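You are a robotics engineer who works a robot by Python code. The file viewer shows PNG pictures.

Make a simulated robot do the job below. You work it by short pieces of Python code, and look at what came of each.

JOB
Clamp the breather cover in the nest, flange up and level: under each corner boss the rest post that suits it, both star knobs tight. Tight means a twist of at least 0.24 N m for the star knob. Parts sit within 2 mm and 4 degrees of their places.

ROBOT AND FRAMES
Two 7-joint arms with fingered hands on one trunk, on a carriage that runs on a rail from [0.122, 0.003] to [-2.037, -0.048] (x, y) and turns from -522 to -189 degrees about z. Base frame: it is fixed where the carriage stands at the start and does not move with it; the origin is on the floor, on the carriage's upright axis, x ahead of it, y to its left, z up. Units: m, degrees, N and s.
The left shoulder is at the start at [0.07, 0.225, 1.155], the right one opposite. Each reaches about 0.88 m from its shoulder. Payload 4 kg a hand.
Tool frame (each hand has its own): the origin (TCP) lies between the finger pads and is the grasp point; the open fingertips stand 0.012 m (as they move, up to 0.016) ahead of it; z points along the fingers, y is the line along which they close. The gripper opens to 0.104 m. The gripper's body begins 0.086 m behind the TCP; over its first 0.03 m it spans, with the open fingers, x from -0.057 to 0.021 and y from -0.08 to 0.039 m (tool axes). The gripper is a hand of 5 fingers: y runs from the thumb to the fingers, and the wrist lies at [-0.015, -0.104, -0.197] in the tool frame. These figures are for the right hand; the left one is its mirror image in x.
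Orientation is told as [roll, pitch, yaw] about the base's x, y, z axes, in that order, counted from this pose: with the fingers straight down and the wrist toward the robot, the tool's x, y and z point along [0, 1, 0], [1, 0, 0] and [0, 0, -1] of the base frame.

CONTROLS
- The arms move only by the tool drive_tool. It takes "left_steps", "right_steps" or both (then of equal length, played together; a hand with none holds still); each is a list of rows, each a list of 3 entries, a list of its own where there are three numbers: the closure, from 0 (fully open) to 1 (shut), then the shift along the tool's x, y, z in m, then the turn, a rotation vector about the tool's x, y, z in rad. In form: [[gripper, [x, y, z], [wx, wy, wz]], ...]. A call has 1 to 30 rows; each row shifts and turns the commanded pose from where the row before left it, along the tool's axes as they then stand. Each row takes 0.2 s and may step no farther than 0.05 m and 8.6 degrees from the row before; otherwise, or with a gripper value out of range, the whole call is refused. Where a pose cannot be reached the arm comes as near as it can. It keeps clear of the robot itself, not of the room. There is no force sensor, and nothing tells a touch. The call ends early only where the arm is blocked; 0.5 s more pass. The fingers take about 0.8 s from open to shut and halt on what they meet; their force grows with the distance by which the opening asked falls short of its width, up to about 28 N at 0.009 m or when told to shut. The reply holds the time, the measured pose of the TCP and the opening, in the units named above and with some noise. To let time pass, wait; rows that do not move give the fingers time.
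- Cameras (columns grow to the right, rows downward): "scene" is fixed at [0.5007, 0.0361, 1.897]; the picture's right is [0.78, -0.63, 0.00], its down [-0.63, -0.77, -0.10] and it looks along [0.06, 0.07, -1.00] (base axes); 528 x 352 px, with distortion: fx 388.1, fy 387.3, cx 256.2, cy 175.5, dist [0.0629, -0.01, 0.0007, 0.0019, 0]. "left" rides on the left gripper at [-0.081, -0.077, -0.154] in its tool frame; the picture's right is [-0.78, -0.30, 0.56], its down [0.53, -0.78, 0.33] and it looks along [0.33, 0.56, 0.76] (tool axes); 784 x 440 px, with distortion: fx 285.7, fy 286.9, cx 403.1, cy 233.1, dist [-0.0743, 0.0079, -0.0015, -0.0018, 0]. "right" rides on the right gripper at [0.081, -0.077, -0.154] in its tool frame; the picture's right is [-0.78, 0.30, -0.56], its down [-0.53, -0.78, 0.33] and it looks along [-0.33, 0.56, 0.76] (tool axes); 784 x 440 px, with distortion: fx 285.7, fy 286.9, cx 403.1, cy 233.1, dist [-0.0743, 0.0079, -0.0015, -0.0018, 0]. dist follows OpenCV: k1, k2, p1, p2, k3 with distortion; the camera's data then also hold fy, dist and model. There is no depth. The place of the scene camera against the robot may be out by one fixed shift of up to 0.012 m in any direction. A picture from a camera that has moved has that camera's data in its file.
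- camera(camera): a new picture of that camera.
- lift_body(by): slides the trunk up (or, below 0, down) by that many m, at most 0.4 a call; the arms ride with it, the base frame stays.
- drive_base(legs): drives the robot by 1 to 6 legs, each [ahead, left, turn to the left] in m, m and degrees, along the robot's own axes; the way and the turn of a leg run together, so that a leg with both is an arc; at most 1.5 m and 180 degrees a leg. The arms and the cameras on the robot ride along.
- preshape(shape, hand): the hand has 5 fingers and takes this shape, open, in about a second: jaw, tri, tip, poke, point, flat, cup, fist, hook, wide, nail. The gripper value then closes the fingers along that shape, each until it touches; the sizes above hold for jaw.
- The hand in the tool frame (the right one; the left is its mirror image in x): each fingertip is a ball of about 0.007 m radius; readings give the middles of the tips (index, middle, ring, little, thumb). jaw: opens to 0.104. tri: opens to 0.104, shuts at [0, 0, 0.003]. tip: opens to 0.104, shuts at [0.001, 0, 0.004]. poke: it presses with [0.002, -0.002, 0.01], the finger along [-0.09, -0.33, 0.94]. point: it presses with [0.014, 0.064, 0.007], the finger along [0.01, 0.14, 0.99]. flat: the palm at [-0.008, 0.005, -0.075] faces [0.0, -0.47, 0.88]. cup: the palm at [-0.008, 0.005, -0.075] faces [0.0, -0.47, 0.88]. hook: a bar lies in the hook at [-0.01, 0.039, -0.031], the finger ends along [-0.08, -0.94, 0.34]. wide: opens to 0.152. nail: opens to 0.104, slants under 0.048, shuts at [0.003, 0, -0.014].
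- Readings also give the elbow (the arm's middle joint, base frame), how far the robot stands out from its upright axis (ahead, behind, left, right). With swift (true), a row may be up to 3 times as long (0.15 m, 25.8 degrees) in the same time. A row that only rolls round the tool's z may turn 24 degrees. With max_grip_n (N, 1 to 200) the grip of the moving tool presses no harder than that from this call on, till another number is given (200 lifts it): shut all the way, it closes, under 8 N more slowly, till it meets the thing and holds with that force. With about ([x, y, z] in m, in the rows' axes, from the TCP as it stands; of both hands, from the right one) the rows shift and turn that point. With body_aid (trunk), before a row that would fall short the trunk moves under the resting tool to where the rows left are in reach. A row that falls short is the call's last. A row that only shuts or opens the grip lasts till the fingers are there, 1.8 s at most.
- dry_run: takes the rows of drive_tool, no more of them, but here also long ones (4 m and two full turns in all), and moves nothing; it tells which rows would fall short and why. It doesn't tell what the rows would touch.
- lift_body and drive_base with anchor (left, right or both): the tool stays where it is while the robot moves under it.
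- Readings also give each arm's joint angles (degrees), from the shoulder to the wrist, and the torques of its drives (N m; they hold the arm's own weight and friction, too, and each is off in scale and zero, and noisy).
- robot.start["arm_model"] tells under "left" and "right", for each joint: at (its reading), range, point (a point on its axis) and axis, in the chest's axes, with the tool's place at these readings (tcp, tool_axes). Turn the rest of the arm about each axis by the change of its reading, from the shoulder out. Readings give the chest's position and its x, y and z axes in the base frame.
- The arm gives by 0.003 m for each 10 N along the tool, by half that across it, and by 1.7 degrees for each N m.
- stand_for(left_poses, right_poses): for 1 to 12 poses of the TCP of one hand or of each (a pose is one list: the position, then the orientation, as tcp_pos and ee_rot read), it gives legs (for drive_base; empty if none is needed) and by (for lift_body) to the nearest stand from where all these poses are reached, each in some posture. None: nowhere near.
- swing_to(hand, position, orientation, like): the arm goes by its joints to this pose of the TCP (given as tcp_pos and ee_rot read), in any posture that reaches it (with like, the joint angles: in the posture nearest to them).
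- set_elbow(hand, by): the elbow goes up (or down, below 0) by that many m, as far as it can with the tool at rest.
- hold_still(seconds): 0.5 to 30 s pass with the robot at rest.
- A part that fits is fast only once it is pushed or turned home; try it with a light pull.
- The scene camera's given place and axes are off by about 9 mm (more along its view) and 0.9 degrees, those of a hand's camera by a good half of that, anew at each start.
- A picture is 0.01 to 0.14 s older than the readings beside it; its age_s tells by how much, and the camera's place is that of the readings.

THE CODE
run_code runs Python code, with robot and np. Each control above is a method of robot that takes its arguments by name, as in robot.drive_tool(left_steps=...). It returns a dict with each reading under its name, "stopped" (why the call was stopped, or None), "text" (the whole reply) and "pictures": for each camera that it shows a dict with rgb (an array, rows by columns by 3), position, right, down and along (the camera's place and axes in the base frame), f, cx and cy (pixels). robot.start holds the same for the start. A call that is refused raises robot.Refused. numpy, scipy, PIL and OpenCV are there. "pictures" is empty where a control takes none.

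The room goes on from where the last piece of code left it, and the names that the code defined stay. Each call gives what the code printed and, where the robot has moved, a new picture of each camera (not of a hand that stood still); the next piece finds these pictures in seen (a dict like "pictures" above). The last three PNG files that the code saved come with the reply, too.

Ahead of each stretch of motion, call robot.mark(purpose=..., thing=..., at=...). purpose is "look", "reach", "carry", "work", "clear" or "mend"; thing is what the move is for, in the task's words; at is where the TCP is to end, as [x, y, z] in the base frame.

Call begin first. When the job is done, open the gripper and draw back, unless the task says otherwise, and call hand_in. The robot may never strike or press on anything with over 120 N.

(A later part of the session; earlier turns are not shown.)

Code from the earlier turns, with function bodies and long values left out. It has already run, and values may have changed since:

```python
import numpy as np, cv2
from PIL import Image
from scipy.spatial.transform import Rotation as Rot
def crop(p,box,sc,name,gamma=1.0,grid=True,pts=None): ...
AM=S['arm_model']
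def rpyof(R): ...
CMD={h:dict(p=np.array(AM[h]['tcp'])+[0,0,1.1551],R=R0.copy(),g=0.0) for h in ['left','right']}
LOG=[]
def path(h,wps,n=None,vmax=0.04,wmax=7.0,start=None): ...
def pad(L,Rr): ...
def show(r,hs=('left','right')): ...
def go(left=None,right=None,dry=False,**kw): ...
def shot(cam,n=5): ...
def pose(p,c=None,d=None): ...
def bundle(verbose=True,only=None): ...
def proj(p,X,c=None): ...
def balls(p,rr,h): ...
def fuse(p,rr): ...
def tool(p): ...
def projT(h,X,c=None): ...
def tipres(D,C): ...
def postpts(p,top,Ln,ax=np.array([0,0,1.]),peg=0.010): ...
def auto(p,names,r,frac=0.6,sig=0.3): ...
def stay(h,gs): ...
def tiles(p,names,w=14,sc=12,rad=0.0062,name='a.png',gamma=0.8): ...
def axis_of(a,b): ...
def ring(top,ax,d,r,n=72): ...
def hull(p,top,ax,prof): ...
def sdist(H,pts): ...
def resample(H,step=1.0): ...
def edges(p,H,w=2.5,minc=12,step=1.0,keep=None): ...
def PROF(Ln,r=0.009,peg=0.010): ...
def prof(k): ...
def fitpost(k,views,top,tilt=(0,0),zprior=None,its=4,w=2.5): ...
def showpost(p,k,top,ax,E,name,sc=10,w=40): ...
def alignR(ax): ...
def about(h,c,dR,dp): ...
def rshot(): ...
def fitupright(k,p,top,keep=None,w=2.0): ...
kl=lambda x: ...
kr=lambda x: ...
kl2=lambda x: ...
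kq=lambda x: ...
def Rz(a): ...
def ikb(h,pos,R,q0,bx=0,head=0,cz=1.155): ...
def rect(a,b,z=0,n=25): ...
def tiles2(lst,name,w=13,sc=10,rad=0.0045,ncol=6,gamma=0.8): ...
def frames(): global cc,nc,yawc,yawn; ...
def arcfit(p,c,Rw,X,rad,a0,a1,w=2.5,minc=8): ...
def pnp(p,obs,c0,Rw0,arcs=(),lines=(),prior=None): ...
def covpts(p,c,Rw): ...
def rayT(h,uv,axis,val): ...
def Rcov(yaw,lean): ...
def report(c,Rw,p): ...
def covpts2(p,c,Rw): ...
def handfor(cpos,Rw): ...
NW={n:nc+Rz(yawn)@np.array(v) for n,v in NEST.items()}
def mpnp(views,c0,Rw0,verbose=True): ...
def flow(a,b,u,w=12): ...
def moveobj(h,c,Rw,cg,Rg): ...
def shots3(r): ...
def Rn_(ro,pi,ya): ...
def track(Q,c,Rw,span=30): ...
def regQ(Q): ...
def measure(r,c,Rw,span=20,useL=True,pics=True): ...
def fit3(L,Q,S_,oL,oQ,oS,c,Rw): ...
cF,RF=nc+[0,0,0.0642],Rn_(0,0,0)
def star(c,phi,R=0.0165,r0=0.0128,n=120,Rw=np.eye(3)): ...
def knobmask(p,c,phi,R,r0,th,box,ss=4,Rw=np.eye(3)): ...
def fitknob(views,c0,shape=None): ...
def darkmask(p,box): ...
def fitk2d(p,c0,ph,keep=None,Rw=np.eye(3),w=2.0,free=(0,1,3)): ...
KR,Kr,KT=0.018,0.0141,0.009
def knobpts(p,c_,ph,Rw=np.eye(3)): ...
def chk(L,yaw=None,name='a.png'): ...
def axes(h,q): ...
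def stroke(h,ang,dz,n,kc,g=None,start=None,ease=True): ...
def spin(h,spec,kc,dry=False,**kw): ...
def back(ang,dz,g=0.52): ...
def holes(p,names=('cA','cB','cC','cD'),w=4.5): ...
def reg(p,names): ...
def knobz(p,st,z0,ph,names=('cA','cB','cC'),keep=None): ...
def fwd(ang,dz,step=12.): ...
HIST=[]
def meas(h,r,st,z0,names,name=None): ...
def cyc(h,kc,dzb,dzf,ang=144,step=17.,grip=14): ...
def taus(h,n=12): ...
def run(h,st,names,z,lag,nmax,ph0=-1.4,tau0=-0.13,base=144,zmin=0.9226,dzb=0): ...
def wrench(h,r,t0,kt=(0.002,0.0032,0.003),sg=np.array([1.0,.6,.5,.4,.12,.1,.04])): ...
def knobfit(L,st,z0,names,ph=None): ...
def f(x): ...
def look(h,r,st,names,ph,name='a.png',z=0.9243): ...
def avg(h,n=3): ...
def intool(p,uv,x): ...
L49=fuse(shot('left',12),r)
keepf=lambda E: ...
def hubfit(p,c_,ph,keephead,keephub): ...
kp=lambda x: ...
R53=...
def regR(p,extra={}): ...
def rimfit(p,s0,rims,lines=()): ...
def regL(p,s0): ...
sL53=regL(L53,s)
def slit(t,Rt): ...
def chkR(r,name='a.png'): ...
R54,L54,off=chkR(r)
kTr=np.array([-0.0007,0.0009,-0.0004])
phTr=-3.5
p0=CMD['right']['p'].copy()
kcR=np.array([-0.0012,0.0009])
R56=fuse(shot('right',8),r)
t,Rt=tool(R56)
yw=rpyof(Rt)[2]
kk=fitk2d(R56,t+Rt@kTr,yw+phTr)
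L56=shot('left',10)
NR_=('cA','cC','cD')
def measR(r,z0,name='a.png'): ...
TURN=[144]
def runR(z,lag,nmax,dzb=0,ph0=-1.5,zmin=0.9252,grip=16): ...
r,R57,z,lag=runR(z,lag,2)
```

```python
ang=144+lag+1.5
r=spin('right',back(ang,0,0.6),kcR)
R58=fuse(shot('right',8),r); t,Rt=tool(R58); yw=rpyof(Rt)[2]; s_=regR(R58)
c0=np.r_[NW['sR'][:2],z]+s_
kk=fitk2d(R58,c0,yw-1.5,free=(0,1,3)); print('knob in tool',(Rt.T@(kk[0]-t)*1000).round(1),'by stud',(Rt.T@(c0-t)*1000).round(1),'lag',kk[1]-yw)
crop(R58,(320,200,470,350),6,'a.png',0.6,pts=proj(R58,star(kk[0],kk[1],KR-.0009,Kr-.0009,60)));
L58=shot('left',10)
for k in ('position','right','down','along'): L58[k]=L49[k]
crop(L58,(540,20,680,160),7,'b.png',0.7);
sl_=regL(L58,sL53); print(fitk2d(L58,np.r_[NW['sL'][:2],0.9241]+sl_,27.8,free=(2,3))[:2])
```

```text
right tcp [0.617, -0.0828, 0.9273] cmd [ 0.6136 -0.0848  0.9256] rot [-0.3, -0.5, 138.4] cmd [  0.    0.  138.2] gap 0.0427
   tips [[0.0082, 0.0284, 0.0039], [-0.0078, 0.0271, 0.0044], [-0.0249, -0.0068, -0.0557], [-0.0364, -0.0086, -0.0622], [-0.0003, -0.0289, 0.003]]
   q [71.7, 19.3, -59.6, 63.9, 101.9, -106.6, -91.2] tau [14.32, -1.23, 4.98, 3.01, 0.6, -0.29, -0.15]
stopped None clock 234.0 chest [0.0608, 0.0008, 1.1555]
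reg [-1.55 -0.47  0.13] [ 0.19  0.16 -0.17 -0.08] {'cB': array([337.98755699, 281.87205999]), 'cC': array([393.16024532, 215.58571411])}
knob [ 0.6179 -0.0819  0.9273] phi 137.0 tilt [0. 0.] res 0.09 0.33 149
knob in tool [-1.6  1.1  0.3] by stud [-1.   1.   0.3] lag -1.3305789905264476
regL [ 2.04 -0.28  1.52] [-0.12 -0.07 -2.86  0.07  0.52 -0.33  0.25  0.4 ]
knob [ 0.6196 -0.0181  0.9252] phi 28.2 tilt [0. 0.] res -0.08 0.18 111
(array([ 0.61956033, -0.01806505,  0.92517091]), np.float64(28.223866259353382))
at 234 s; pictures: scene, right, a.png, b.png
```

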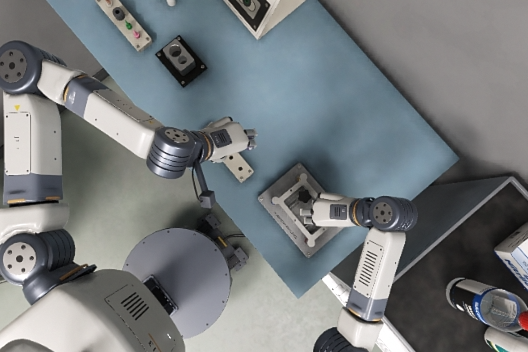

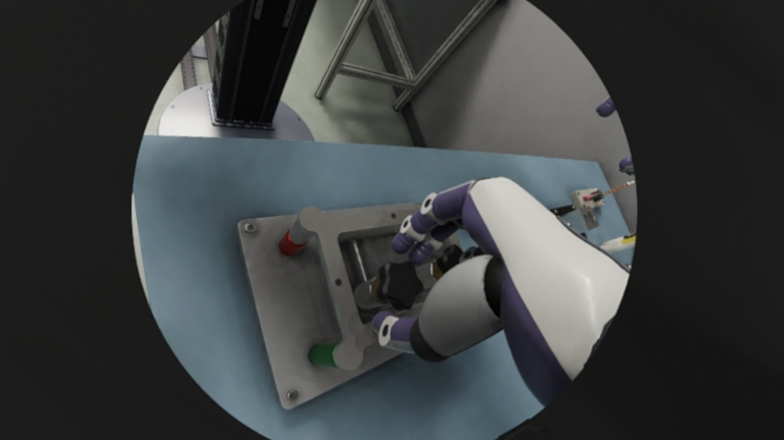

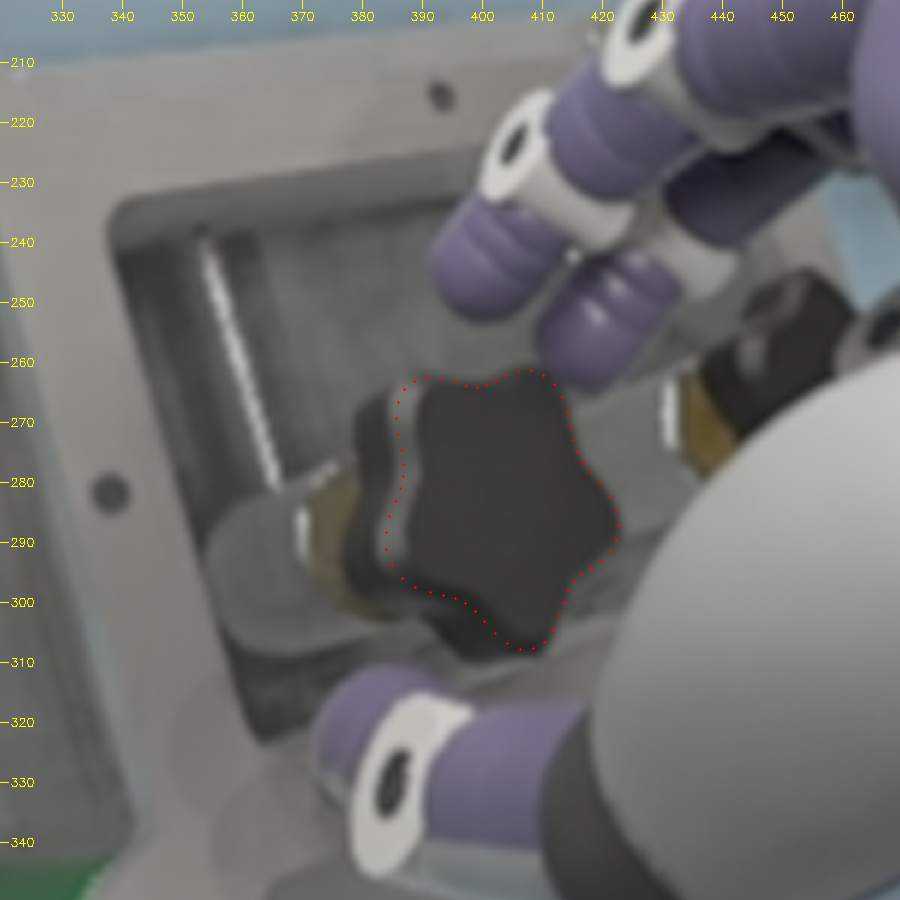

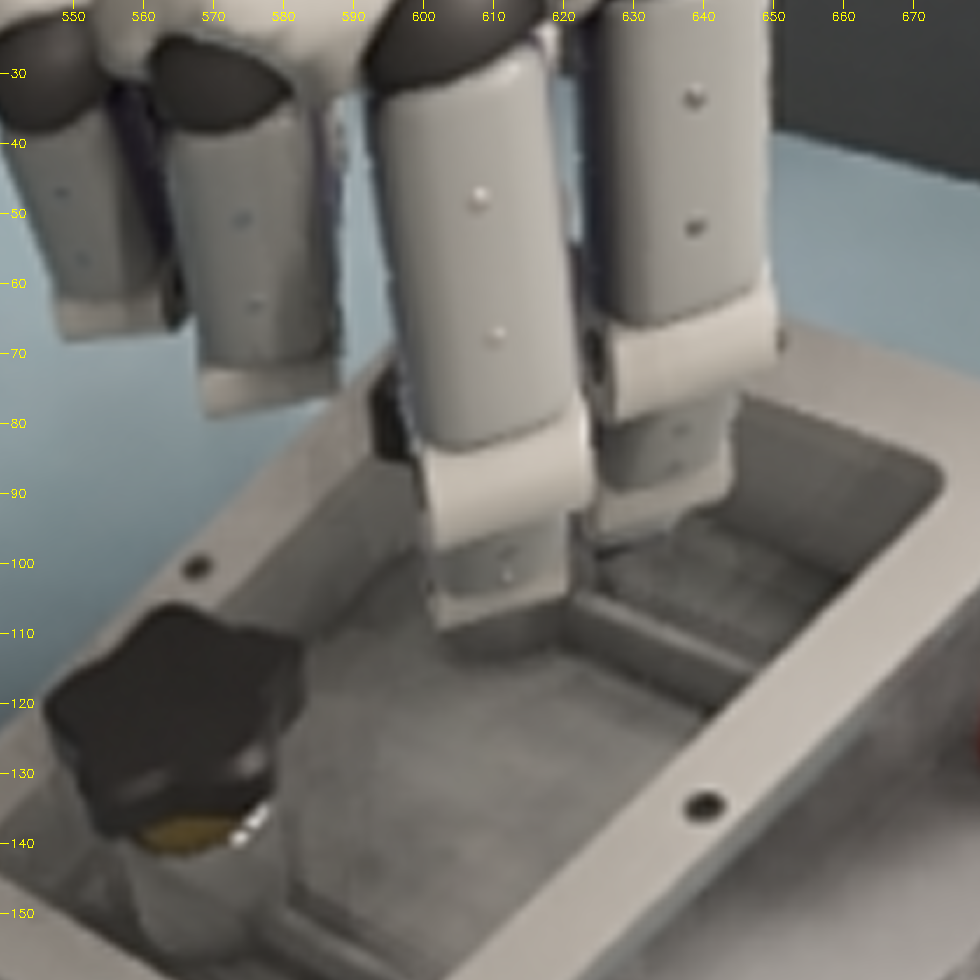

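```python
Image.fromarray(np.clip(R58['rgb'],0,255).astype(np.uint8)).save('c.png')
kcR=np.array([0.0,0.0005])
robot.mark(purpose='work',thing='second star knob',at=[0.618,-0.081,0.924])
a_=138.2+24
r=spin('right',[(0.6,-0.0012,0)]+fwd(a_,-0.0005,18.),kcR,max_grip_n=16)
R59,z,lag=measR(r,z-0.0005); TURN.append(a_-(lag+1.5)); print(sum(TURN))
```

```text
right tcp [0.6177, -0.0807, 0.9261] cmd [ 0.6128 -0.0843  0.9239] rot [0.4, -0.4, -24.1] cmd [ -0.   0. -24.] gap 0.0252
   tips [[0.0097, 0.0196, 0.0044], [-0.0095, 0.0195, 0.0043], [-0.0245, -0.0038, -0.0651], [-0.0364, -0.0044, -0.0699], [0.0006, -0.0205, 0.0023]]
   q [62.0, 23.2, -62.9, 108.2, 28.5, -111.6, 83.9] tau [11.35, -1.04, 5.17, 2.3, -0.31, -0.99, -0.43]
stopped None clock 237.6 chest [0.061, 0.0023, 1.1554]
reg [ 0.4  -0.26  0.95] [-0.53  0.03  0.19 -0.04  0.17  0.07]
knob [ 0.6195 -0.0822  0.9276] phi -23.3 tilt [0. 0.] res 0.04 0.37 136
knob [ 0.6195 -0.0822  0.9275] phi -23.3 tilt [0. 0.] res 0.12 0.35 135
>>> top z 0.9266 lag 0.5 knob in tool [-0.6  1.6 -1.9] tau [-0.31, -0.99, -0.43] thumb [0.0006, -0.0205, 0.0023]
578.2171448210336
at 238 s; pictures: scene, right, c.png, a.png
```

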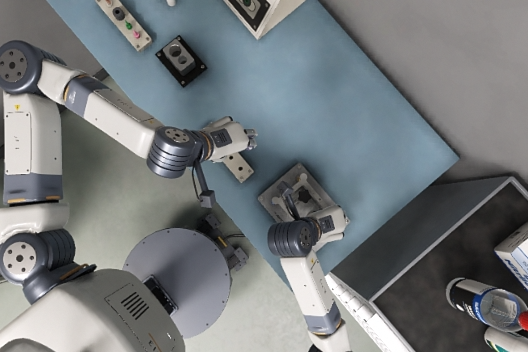

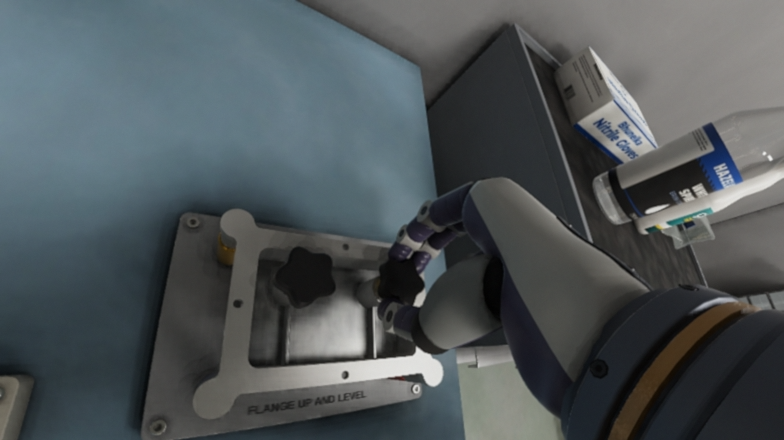

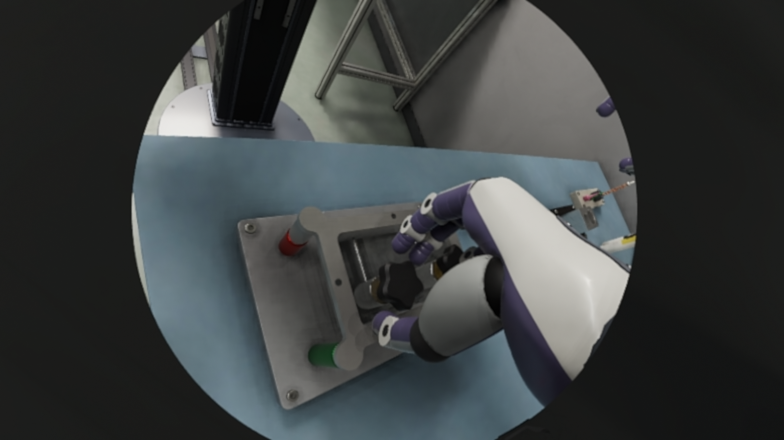

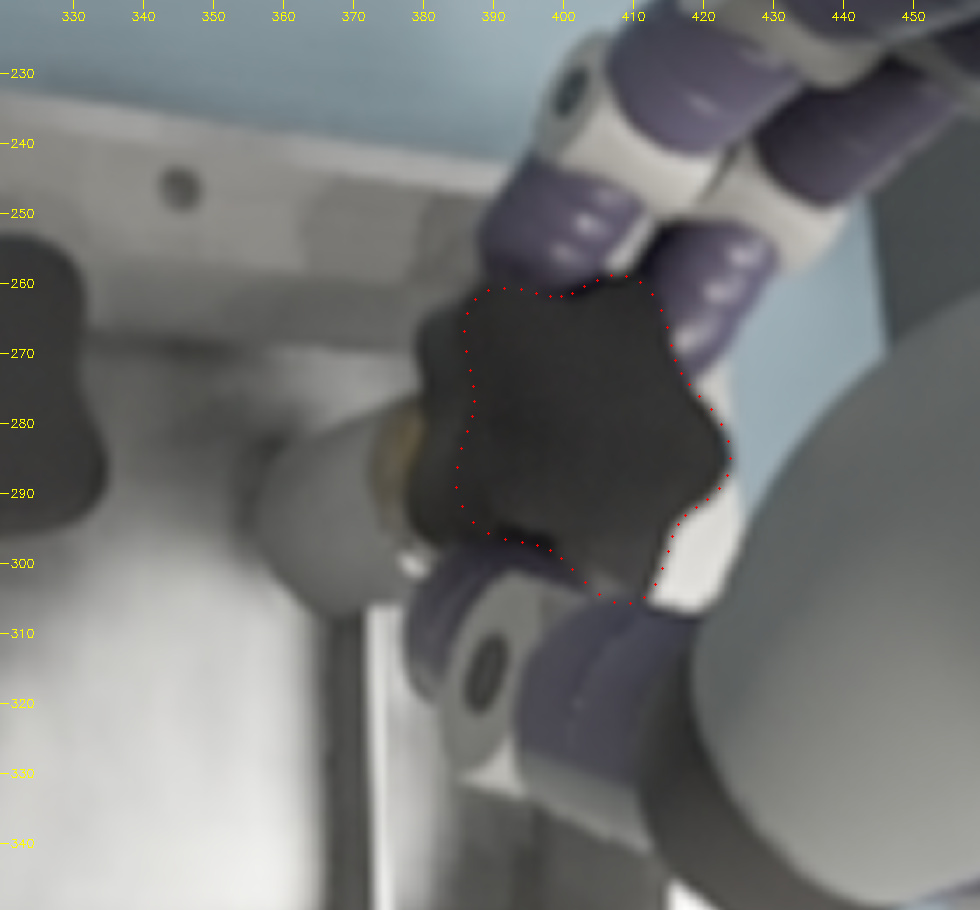

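```python
def runR(z,lag,nmax,dzb=0,ph0=-1.5,zmin=0.9251,grip=16):
    for i in range(nmax):
        ang=144+min(lag-ph0,8)
        r=spin('right',back(ang,dzb if i==0 else 0,0.6)+fwd(ang,-0.0005,18.),kcR,max_grip_n=grip)
        l0=lag; L,z,lag=measR(r,z-0.0005); TURN.append(144+l0-lag)
        if r['stopped'] or abs(lag-1)>9 or abs(r['right_fingertips'][4][0])>0.004 or z<zmin: break
    print('turned',sum(TURN)); return r,L,z,lag
r,R60,z,lag=runR(z,lag,3)
L60=shot('left',10)
for k in ('position','right','down','along'): L60[k]=L49[k]
crop(L60,(540,20,680,160),7,'b.png',0.7);
```

```text
right tcp [0.6183, -0.0805, 0.9251] cmd [ 0.6128 -0.0843  0.9234] rot [0.5, -0.4, -24.1] cmd [ -0.   0. -24.] gap 0.0228
   tips [[0.0084, 0.0182, 0.0046], [-0.009, 0.0206, 0.0044], [-0.0251, -0.0049, -0.0651], [-0.0371, -0.0063, -0.0705], [0.0013, -0.0196, 0.0033]]
   q [63.0, 23.4, -63.9, 108.1, 29.5, -111.3, 84.8] tau [11.31, -0.89, 5.15, 2.85, -0.32, -1.18, -0.4]
stopped None clock 244.0 chest [0.0616, 0.002, 1.1553]
reg [ 0.51 -0.57  0.39] [-0.54 -0.12  0.39 -0.12 -0.    0.24]
knob [ 0.6196 -0.0825  0.9263] phi -25.1 tilt [0. 0.] res 0.07 0.22 121
knob [ 0.6196 -0.0825  0.9263] phi -25.0 tilt [0. 0.] res 0.03 0.22 121
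>>> top z 0.9259 lag -1.0 knob in tool [-1.5  1.2 -1.4] tau [-0.32, -1.18, -0.4] thumb [0.0013, -0.0196, 0.0033]
right tcp [0.6183, -0.0814, 0.9256] cmd [ 0.6128 -0.0843  0.9229] rot [0.4, -0.3, -24.1] cmd [ -0.   0. -24.] gap 0.0245
   tips [[0.0088, 0.0188, 0.0038], [-0.0093, 0.0194, 0.0039], [-0.0253, -0.0053, -0.0653], [-0.0365, -0.0048, -0.0713], [0.0001, -0.0199, 0.0021]]
   q [65.1, 24.3, -66.5, 108.1, 31.8, -110.2, 87.0] tau [10.03, -0.55, 4.79, 3.24, 0.15, -0.61, -0.24]
stopped None clock 250.2 chest [0.0611, 0.0024, 1.1556]
reg [ 0.95 -1.32  0.54] [-0.56 -0.1   0.42 -0.15 -0.09  0.29]
knob [ 0.62   -0.0833  0.9262] phi -25.6 tilt [0. 0.] res 0.05 0.29 136
knob [ 0.62   -0.0833  0.9262] phi -25.8 tilt [0. 0.] res 0.02 0.31 136
>>> top z 0.9257 lag -1.7 knob in tool [-0.5  1.7 -1.2] tau [0.15, -0.61, -0.24] thumb [0.0001, -0.0199, 0.0021]
right tcp [0.6196, -0.0812, 0.9233] cmd [ 0.6128 -0.0843  0.9224] rot [0.6, -0.5, -24.0] cmd [ -0.   0. -24.] gap 0.0245
   tips [[0.0099, 0.0178, 0.0041], [-0.0093, 0.0194, 0.0039], [-0.0252, -0.0049, -0.0651], [-0.0373, -0.0052, -0.0702], [0.0008, -0.02, 0.001]]
   q [65.6, 24.7, -67.2, 108.3, 32.4, -109.6, 87.6] tau [10.6, -1.37, 4.99, 3.04, -0.31, -0.87, -0.36]
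stopped None clock 256.5 chest [0.0615, 0.0022, 1.1548]
reg [ 1.21 -0.36  0.02] [-0.59 -0.12  0.46  0.07  0.01  0.14]
knob [ 0.6203 -0.0823  0.9249] phi -26.1 tilt [0. 0.] res 0.11 0.41 130
knob [ 0.6203 -0.0823  0.9249] phi -25.9 tilt [0. 0.] res 0.1 0.4 131
>>> top z 0.9249 lag -1.9 knob in tool [-0.7  1.4 -1.8] tau [-0.31, -0.87, -0.36] thumb [0.0008, -0.02, 0.001]
turned 1012.6045097307466
at 257 s; pictures: scene, a.png, b.png
```

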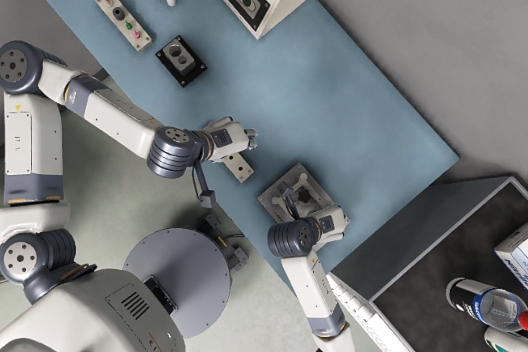

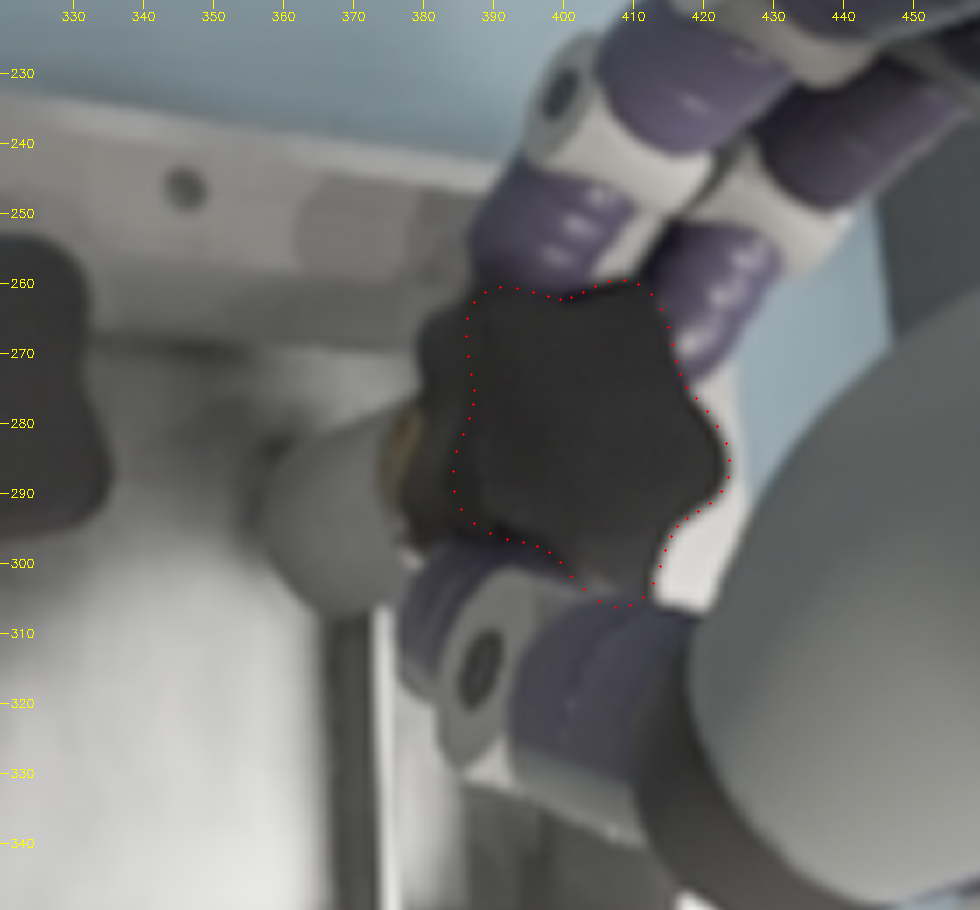

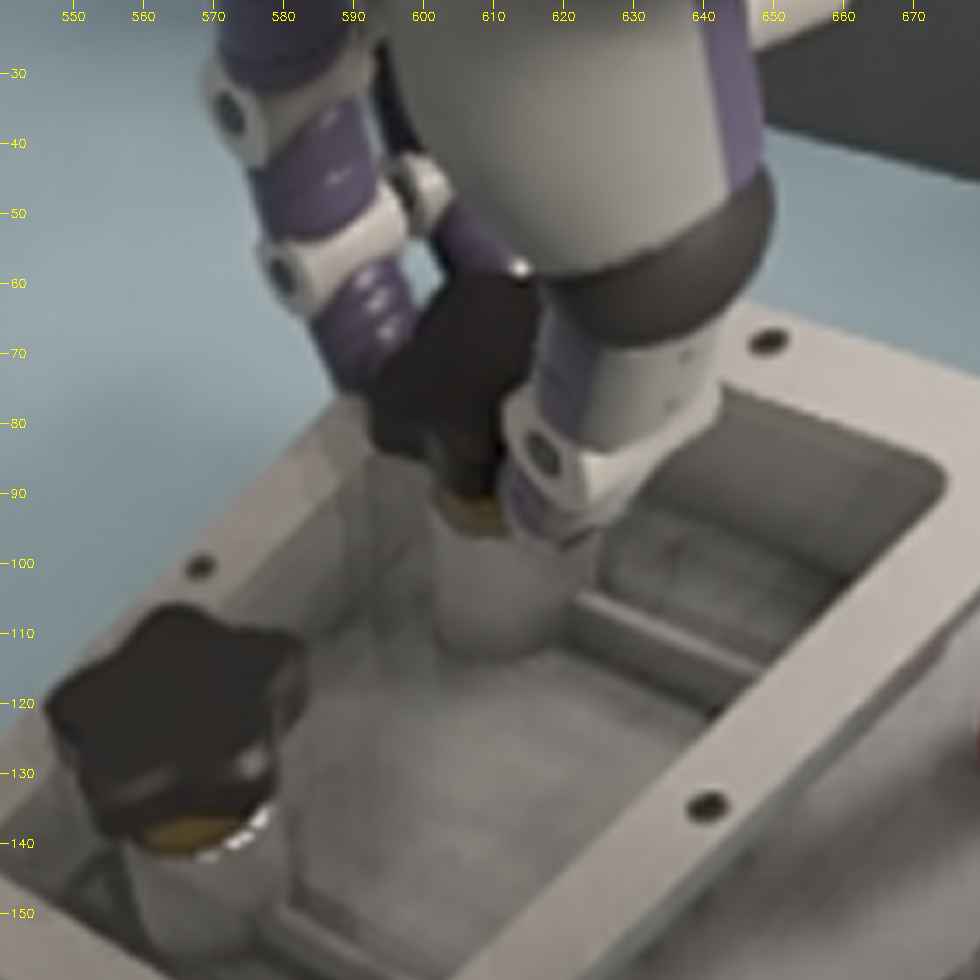

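```python
def regr(h,r):
    q=r[h+'_joint angles']; m=AM[h]; R=np.eye(3); t=np.zeros(3); A=[];P=[];Rs=[]
    for i in range(7):
        a=np.array(m['axis'][i]); a=a/np.linalg.norm(a); p=np.array(m['point'][i])
        P.append(R@p+t); A.append(R@a)
        Ri=Rot.from_rotvec(a*np.radians(q[i]-m['at'][i])).as_matrix(); t=t+R@(p-Ri@p); R=R@Ri; Rs.append(R.copy())
    g=np.array([0,0,9.81]); Y=np.zeros((7,28+7))
    for j in range(7):
        for i in range(j+1):
            Y[i,4*j]=A[i]@np.cross(P[j]-P[i],g)
            Y[i,4*j+1:4*j+4]=[A[i]@np.cross(Rs[j][:,k],g) for k in range(3)]
    Y[:,28:]=np.eye(7); return Y
def gmodel(h,sel):
    sg=np.array([.7,.6,.45,.4,.12,.1,.045]); Y=np.vstack([regr(h,x)/sg[:,None] for x in sel]); b=np.concatenate([np.array(x[h+'_joint torques'])/sg for x in sel])
    pri=np.r_[np.tile([1/2.,1/.2,1/.2,1/.2],7),1/(sg*1.5)]
    w=np.ones(len(b))
    for it in range(4):
        th=np.linalg.lstsq(np.vstack([Y*w[:,None],np.diag(pri)]),np.r_[b*w,np.zeros(35)],rcond=None)[0]; e=Y@th-b; w=1/np.sqrt(1+(e/1.5)**2)
    print(h,len(sel),'resid',(np.median(np.abs(e.reshape(-1,7)),0)*1.48*sg).round(2)); return th
seenq=set(); selR=[]; selL=[]
for x in LOG:
    for h,sel in (('right',selR),('left',selL)):
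        k=(h,)+tuple(np.round(np.array(x[h+'_joint angles'])/3).astype(int))
        if x[h+'_finger_gap']>0.04 and k not in seenq: seenq.add(k); sel.append(x)
thR=gmodel('right',selR); thL=gmodel('left',selL)
print('right, free running strokes')
for x in LOG:
    if x['clock']>211: print(x['clock'],x['right_ee_rot'][2],x['right_finger_gap'],end=' '); wrench('right',x,regr('right',x)@thR,kt=(0,0.001,0.003))
print('left')
for x in LOG:
    if 135<x['clock']<199: print(x['clock'],x['left_ee_rot'][2],x['left_finger_gap'],end=' '); wrench('left',x,regr('left',x)@thL)
```

```text
right 7 resid [0.26 0.5  0.21 0.27 0.05 0.08 0.05]
left 13 resid [0.24 0.67 0.18 0.22 0.07 0.04 0.02]
right, free running strokes
211.2 126.0 0.0229 F [-0.1  0.5  1. ] M [ 0.    0.02 -0.09] sd twist 0.06
212.4 125.9 0.0232 F [ 0.3  0.1 -0. ] M [ 0.    0.01 -0.02] sd twist 0.06
214.2 125.9 0.0233 F [2.5 2.  1.9] M [-0.03 -0.01  0.11] sd twist 0.06
219.1 -18.2 0.0221 F [ 0.3 -4.7 -1.7] M [-0.    0.02 -0.09] sd twist 0.06
225.1 -18.1 0.0201 F [-1.2 -4.6 -3.9] M [-0.01  0.01 -0.06] sd twist 0.06
231.0 -17.7 0.0233 F [-2.7 -3.8 -1.9] M [ 0.01 -0.   -0.13] sd twist 0.06
234.0 138.4 0.0427 F [0.2 0.1 0.5] M [0.01 0.   0.  ] sd twist 0.06
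237.6 -24.1 0.0252 F [-3.5 -1.6 -0.8] M [ 0.03 -0.01 -0.15] sd twist 0.06
244.0 -24.1 0.0228 F [-4.2 -2.7 -2.1] M [ 0.01 -0.   -0.08] sd twist 0.06
250.2 -24.1 0.0245 F [-1.6 -3.6  0.3] M [0.02 0.04 0.  ] sd twist 0.06
256.5 -24.0 0.0245 F [-2.8 -2.8 -1.6] M [-0.01  0.   -0.09] sd twist 0.06
left
136.3 -112.1 0.0263 F [ 2.6 -3.2 -2.5] M [-0.04  0.01  0.01] sd twist 0.06
143.1 -112.5 0.0233 F [ 1.8 -4.1 -1.2] M [-0.02 -0.02  0.08] sd twist 0.06
150.2 -112.0 0.0262 F [-0.2 -2.8 -3.7] M [-0.01 -0.01 -0.03] sd twist 0.06
157.1 -112.0 0.0236 F [-0.2 -1.6  1.1] M [-0.02  0.    0.08] sd twist 0.06
163.8 -111.9 0.0239 F [ 3.  -2.3 -2.4] M [-0.04 -0.    0.15] sd twist 0.06
170.3 -111.9 0.0265 F [ 3.2 -2.5 -2.8] M [-0.02 -0.01  0.03] sd twist 0.06
177.0 -111.6 0.0276 F [-1.1 -1.7 -0.2] M [ 0.03 -0.01  0.03] sd twist 0.06
184.0 -112.4 0.0205 F [13.6 -8.4 -5.8] M [-0.02 -0.02  0.19] sd twist 0.06
187.0 31.9 0.0509 F [-0.1 -0.5  0.2] M [-0.01  0.02 -0.05] sd twist 0.07
189.4 57.7 0.0242 F [-0.4 -1.2 -0.7] M [-0.01 -0.01 -0.1 ] sd twist 0.07
190.4 45.7 0.0225 F [-2.  -2.1 -1.9] M [ 0.02 -0.01  0.24] sd twist 0.07
192.7 38.2 0.0224 F [ 0.8 -3.7 -0.8] M [ 0.03 -0.02  0.32] sd twist 0.07
193.8 23.1 0.0224 F [-1.  -2.6  0.5] M [ 0.01 -0.01  0.47] sd twist 0.06
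195.6 13.2 0.0224 F [-0.1 -3.6 -1.2] M [ 0.02 -0.02  0.5 ] sd twist 0.06
198.1 12.5 0.0528 F [ 0.3 -0.1 -0. ] M [ 0.01 -0.02  0.01] sd twist 0.06
at 257 s; pictures: none, as the robot has not moved
```

```python
def lagR(r,z0,ph_guess,name='a.png'):
    L=fuse(shot('right',5),r); t,Rt=tool(L); yw=rpyof(Rt)[2]
    c0=t+Rt@np.array([-0.001,0.0013,-0.0017]); ph=yw+ph_guess
    for i in range(2):
        k_=fitk2d(L,c0,ph,free=(0,1,3)); c0,ph=k_[0],k_[1]
    crop(L,(320,220,460,350),7,name,0.6,pts=proj(L,star(c0,ph,KR-.0009,Kr-.0009,60)))
    w=wrench('right',r,regr('right',r)@thR,kt=(0,0.001,0.003))
    print('>>> yaw %.1f phi %.1f lag %.1f twist %.2f'%(yw,ph,ph-yw,w[5]),'in tool',(Rt.T@(c0-t)*1000).round(1),'thumb',r['right_fingertips'][4])
    return L,ph-yw,w[5]
def feel(z,lag):
    ang=144+min(lag+1.5,8)
    r=spin('right',back(ang,0,0.6)+[(1,0,0),(1,-0.0002,-6),(1,0,-12),(1,0,-12),(1,0,-(ang-138))],kcR,max_grip_n=200)
    L,lg,tw=lagR(r,z,0); l0=lg
    for i in range(3):
        if r['stopped'] or lg>5.5 or tw>0.18: return r,L,lg,True
        r=spin('right',[(1,-0.0001,-7),(1,0,-11),(1,0,-11),(1,0,-7)],kcR)
        L,lg,tw=lagR(r,z,lg+1)
    return r,L,lg,(lg>5.5 or tw>0.18)
robot.mark(purpose='work',thing='second star knob',at=[0.618,-0.081,0.922])
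r,R61,lag,hit=feel(z,lag); print(hit)
if not hit and abs(r['right_ee_rot'][2]+24)<2: R61,z,lag=measR(r,z-0.0005)
```

```text
right tcp [0.6166, -0.0828, 0.9246] cmd [ 0.6132 -0.085   0.9222] rot [0.0, -0.3, 84.2] cmd [ 0.  0. 84.] gap 0.0211
   tips [[0.0089, 0.0161, 0.0036], [-0.0109, 0.0185, 0.0032], [-0.0248, -0.006, -0.0642], [-0.036, -0.007, -0.0695], [-0.0008, -0.0217, 0.0022]]
   q [68.2, 36.5, -63.6, 90.9, 94.1, -72.3, -36.7] tau [12.0, 0.02, 6.38, 1.42, 0.45, -0.14, -0.14]
stopped None clock 261.4 chest [0.061, 0.0023, 1.155]
knob [ 0.6191 -0.0819  0.9263] phi 88.0 tilt [0. 0.] res -0.01 0.25 132
knob [ 0.6191 -0.0819  0.9263] phi 88.0 tilt [0. 0.] res -0.01 0.25 132
F [ 0.9 -1.8 -0. ] M [-0.01  0.02  0.  ] sd twist 0.07
>>> yaw 84.3 phi 88.0 lag 3.7 twist 0.00 in tool [-2.5  0.7 -1.7] thumb [-0.0008, -0.0217, 0.0022]
right tcp [0.6174, -0.081, 0.9241] cmd [ 0.6129 -0.0849  0.9221] rot [0.3, -0.5, 48.1] cmd [ 0.  0. 48.] gap 0.0206
   tips [[0.0089, 0.0161, 0.0036], [-0.0094, 0.0182, 0.0043], [-0.0256, -0.0038, -0.0663], [-0.0367, -0.005, -0.0695], [-0.0008, -0.0217, 0.0022]]
   q [67.6, 41.2, -66.9, 105.6, 68.2, -65.0, 12.6] tau [11.42, 0.75, 6.1, 1.97, -0.41, -0.41, -0.24]
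stopped None clock 262.6 chest [0.0612, 0.0026, 1.1553]
knob [ 0.6196 -0.0819  0.9263] phi 54.2 tilt [0. 0.] res 0.01 0.27 137
knob [ 0.6196 -0.0819  0.9263] phi 54.2 tilt [0. 0.] res -0.01 0.29 138
F [-0.8 -3.9 -0.8] M [ 0.   -0.04  0.02] sd twist 0.07
>>> yaw 48.1 phi 54.2 lag 6.1 twist 0.02 in tool [-1.8  0.6 -1.7] thumb [-0.0008, -0.0217, 0.0022]
True
at 263 s; pictures: scene, right, a.png
```

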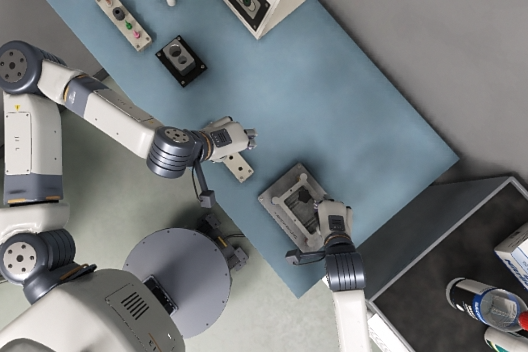

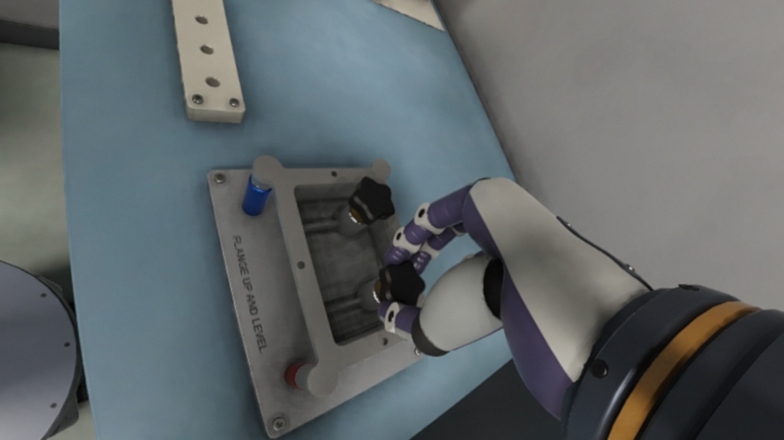

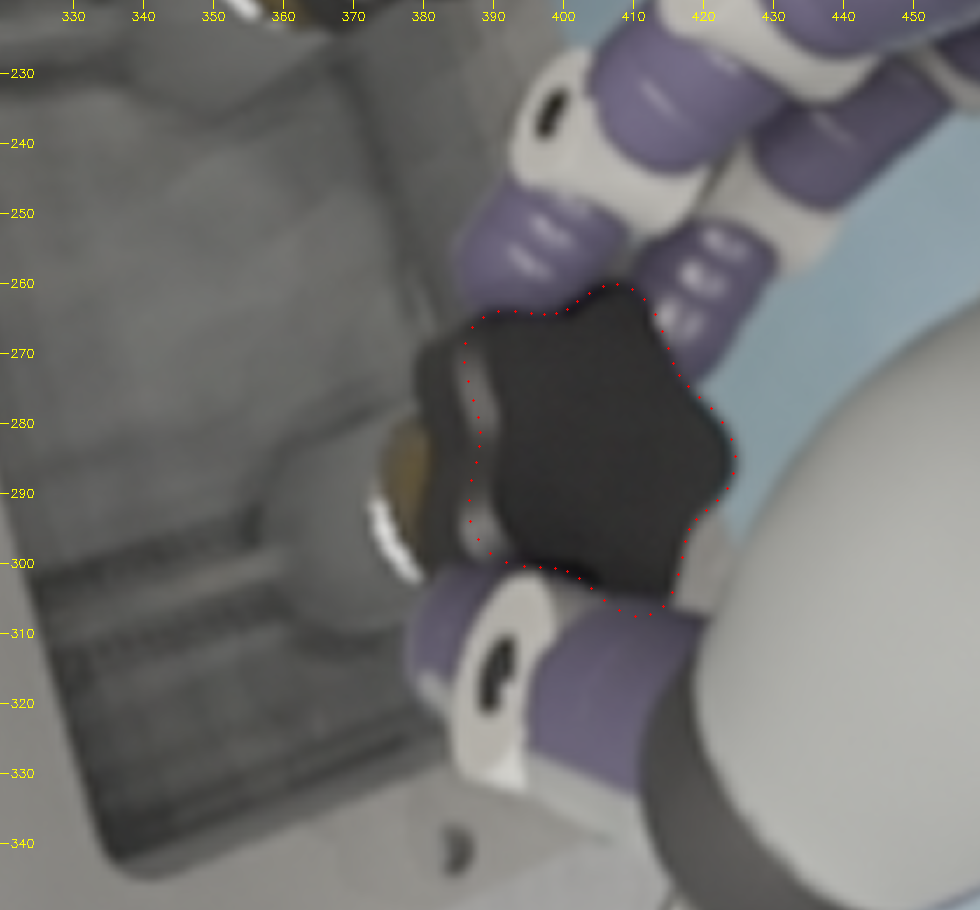

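```python
PART=[(1,-0.0001,-7),(1,0,-11),(1,0,-11),(1,0,-7)]
def parts(n,lg):
    for i in range(n):
        r=spin('right',PART,kcR); l0=lg
        L,lg,tw=lagR(r,z,lg+1)
        if r['stopped'] or lg-l0>6.5 or tw>0.16: return r,L,lg,True
    return r,L,lg,False
def feel(lag):
    ang=144+min(lag+1.5,8)
    r=spin('right',back(ang,0,0.6)+[(1,0,0),(1,-0.0002,-6),(1,0,-12),(1,0,-12),(1,0,-(ang-138))] if ang-138<=8.5 else back(ang,0,0.6)+[(1,0,0),(1,-0.0002,-6),(1,0,-(ang-121)/2),(1,0,-(ang-121)/2),(1,0,-7)],kcR,max_grip_n=200)
    L,lg,tw=lagR(r,z,2)
    if r['stopped'] or lg>11 or tw>0.16: return r,L,lg,True
    return parts(3,lg)
r,R61,lag,hit=parts(2,lag); print(hit)
if not hit:
    R61,z,lag=measR(r,z-0.0005)
    r,R62,lag,hit=feel(lag); print(hit)
    if not hit: R62,z,lag=measR(r,z-0.0005)
```

```text
right tcp [0.6192, -0.0803, 0.9238] cmd [ 0.6127 -0.0846  0.922 ] rot [0.2, -0.6, 12.1] cmd [-0.  0. 12.] gap 0.0208
   tips [[0.0089, 0.0161, 0.0036], [-0.0092, 0.0193, 0.0032], [-0.0256, -0.0038, -0.0663], [-0.0367, -0.005, -0.0695], [0.0014, -0.0198, 0.0021]]
   q [66.8, 36.1, -68.1, 112.3, 43.7, -83.1, 57.0] tau [10.69, 0.94, 5.91, 1.83, -0.66, -0.79, -0.38]
stopped None clock 263.8 chest [0.0611, 0.0016, 1.1538]
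knob [ 0.6194 -0.0814  0.926 ] phi 14.6 tilt [0. 0.] res 0.14 0.24 133
knob [ 0.6194 -0.0814  0.926 ] phi 14.6 tilt [0. 0.] res 0.14 0.24 133
F [-3.3 -3.4 -1.5] M [ 0.    0.01 -0.09] sd twist 0.06
>>> yaw 12.2 phi 14.6 lag 2.4 twist -0.09 in tool [-1.2  0.6 -1.7] thumb [0.0014, -0.0198, 0.0021]
right tcp [0.6187, -0.0808, 0.9239] cmd [ 0.6128 -0.0843  0.9219] rot [0.3, -0.3, -24.0] cmd [ -0.   0. -24.] gap 0.0212
   tips [[0.0085, 0.0178, 0.0038], [-0.0094, 0.018, 0.0029], [-0.0256, -0.0038, -0.0663], [-0.0367, -0.005, -0.0695], [0.0023, -0.0203, 0.0017]]
   q [66.8, 25.1, -68.9, 107.8, 33.6, -108.7, 88.4] tau [11.63, -0.36, 5.01, 2.71, -0.4, -0.87, -0.36]
stopped None clock 264.9 chest [0.0629, 0.0012, 1.1571]
knob [ 0.6192 -0.082   0.9247] phi -23.3 tilt [0. 0.] res 0.02 0.29 135
knob [ 0.6192 -0.082   0.9247] phi -23.3 tilt [0. 0.] res 0.02 0.29 135
F [-2.9 -1.9 -1.3] M [-0.    0.02 -0.12] sd twist 0.07
>>> yaw -24.0 phi -23.3 lag 0.8 twist -0.12 in tool [-0.6  0.4 -1.7] thumb [0.0023, -0.0203, 0.0017]
False
reg [ 0.38 -0.13  0.06] [-0.69 -0.2   0.73 -0.37 -0.14  0.51]
knob [ 0.6195 -0.0821  0.9245] phi -23.9 tilt [0. 0.] res -0.01 0.34 130
knob [ 0.6195 -0.0821  0.9245] phi -23.9 tilt [0. 0.] res -0.03 0.33 129
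>>> top z 0.9244 lag 0.1 knob in tool [-0.5  0.6 -1.5] tau [-0.4, -0.87, -0.36] thumb [0.0023, -0.0203, 0.0017]
right tcp [0.6166, -0.0811, 0.9235] cmd [ 0.6132 -0.085   0.9217] rot [0.0, 0.0, 84.1] cmd [ 0.  0. 84.] gap 0.0208
   tips [[0.0094, 0.0161, 0.0042], [-0.0097, 0.0175, 0.0043], [-0.0247, -0.0051, -0.0643], [-0.037, -0.0074, -0.0696], [-0.0007, -0.0216, 0.0027]]
   q [69.1, 36.9, -65.4, 91.0, 94.9, -71.0, -36.7] tau [12.29, -0.59, 6.08, 1.27, 0.44, -0.16, -0.17]
stopped None clock 269.9 chest [0.0604, 0.0019, 1.1564]
knob [ 0.6194 -0.0817  0.9254] phi 84.9 tilt [0. 0.] res -0.07 0.24 131
knob [ 0.6194 -0.0818  0.9254] phi 84.9 tilt [0. 0.] res -0.08 0.23 132
F [ 0.9 -1.3  0.7] M [ 0.    0.03 -0.04] sd twist 0.07
>>> yaw 84.1 phi 84.9 lag 0.8 twist -0.04 in tool [-2.1  0.4 -1.7] thumb [-0.0007, -0.0216, 0.0027]
right tcp [0.617, -0.0803, 0.9243] cmd [ 0.6129 -0.0849  0.9216] rot [0.1, -0.1, 48.0] cmd [ 0.  0. 48.] gap 0.0211
   tips [[0.0085, 0.0168, 0.0038], [-0.011, 0.0182, 0.0039], [-0.0254, -0.004, -0.0649], [-0.037, -0.0053, -0.0704], [0.0002, -0.0197, 0.0023]]
   q [69.7, 41.6, -69.6, 105.7, 68.9, -63.9, 13.7] tau [11.27, 0.47, 5.93, 0.83, -0.56, -0.3, -0.24]
stopped None clock 271.2 chest [0.0609, 0.002, 1.1548]
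knob [ 0.6192 -0.0816  0.9254] phi 46.1 tilt [0. 0.] res 0.02 0.21 135
knob [ 0.6192 -0.0816  0.9254] phi 46.1 tilt [0. 0.] res 0.02 0.21 135
F [-1.6 -2.2  0.9] M [ 0.01 -0.01  0.03] sd twist 0.07
>>> yaw 48.0 phi 46.1 lag -1.8 twist 0.03 in tool [-2.2  1.2 -1.7] thumb [0.0002, -0.0197, 0.0023]
right tcp [0.6177, -0.0817, 0.9241] cmd [ 0.6127 -0.0846  0.9215] rot [0.0, -0.5, 12.4] cmd [-0.  0. 12.] gap 0.0208
   tips [[0.0085, 0.0168, 0.0038], [-0.011, 0.0182, 0.0039], [-0.0254, -0.004, -0.0649], [-0.037, -0.0053, -0.0704], [0.0011, -0.019, 0.0018]]
   q [68.8, 36.6, -70.5, 112.4, 44.7, -82.1, 58.1] tau [11.2, 0.29, 5.96, 1.27, -0.62, -0.77, -0.42]
stopped None clock 272.4 chest [0.0613, 0.002, 1.1548]
knob [ 0.6193 -0.0832  0.9256] phi 9.6 tilt [0. 0.] res 0.13 0.26 135
knob [ 0.6193 -0.0832  0.9256] phi 9.6 tilt [0. 0.] res 0.13 0.26 135
F [-3.2 -3.  -1.1] M [ 0.02  0.   -0.14] sd twist 0.06
>>> yaw 12.2 phi 9.6 lag -2.6 twist -0.14 in tool [-1.7  1.1 -1.7] thumb [0.0011, -0.019, 0.0018]
right tcp [0.6186, -0.0803, 0.9238] cmd [ 0.6128 -0.0843  0.9214] rot [0.4, -0.3, -23.7] cmd [ -0.   0. -24.] gap 0.0211
   tips [[0.0077, 0.0169, 0.0038], [-0.011, 0.0182, 0.0039], [-0.0254, -0.004, -0.0649], [-0.037, -0.0053, -0.0704], [0.0011, -0.019, 0.0018]]
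   q [68.8, 25.8, -71.0, 108.2, 35.6, -107.7, 90.2] tau [11.44, -0.39, 5.24, 2.34, 0.07, -1.63, -0.6]
stopped None clock 273.7 chest [0.0624, 0.0022, 1.1542]
knob [ 0.6195 -0.0828  0.9253] phi -28.1 tilt [0. 0.] res -0.03 0.37 117
knob [ 0.6195 -0.0828  0.9253] phi -28.1 tilt [0. 0.] res -0.03 0.37 117
F [-6.5 -4.1 -2.3] M [ 0.02 -0.01 -0.2 ] sd twist 0.07
>>> yaw -23.8 phi -28.1 lag -4.3 twist -0.20 in tool [-2.   1.4 -1.7] thumb [0.0011, -0.019, 0.0018]
False
reg [ 0.33 -0.88  1.02] [-0.69 -0.17  0.26 -0.09  0.17  0.25]
knob [ 0.6194 -0.0828  0.9252] phi -27.5 tilt [0. 0.] res 0.05 0.31 118
knob [ 0.6194 -0.0828  0.9252] phi -27.7 tilt [0. 0.] res 0.02 0.31 117
>>> top z 0.9242 lag -3.9 knob in tool [-2.1  1.3 -1.6] tau [0.07, -1.63, -0.6] thumb [0.0011, -0.019, 0.0018]
at 274 s; pictures: scene, right, a.png
```

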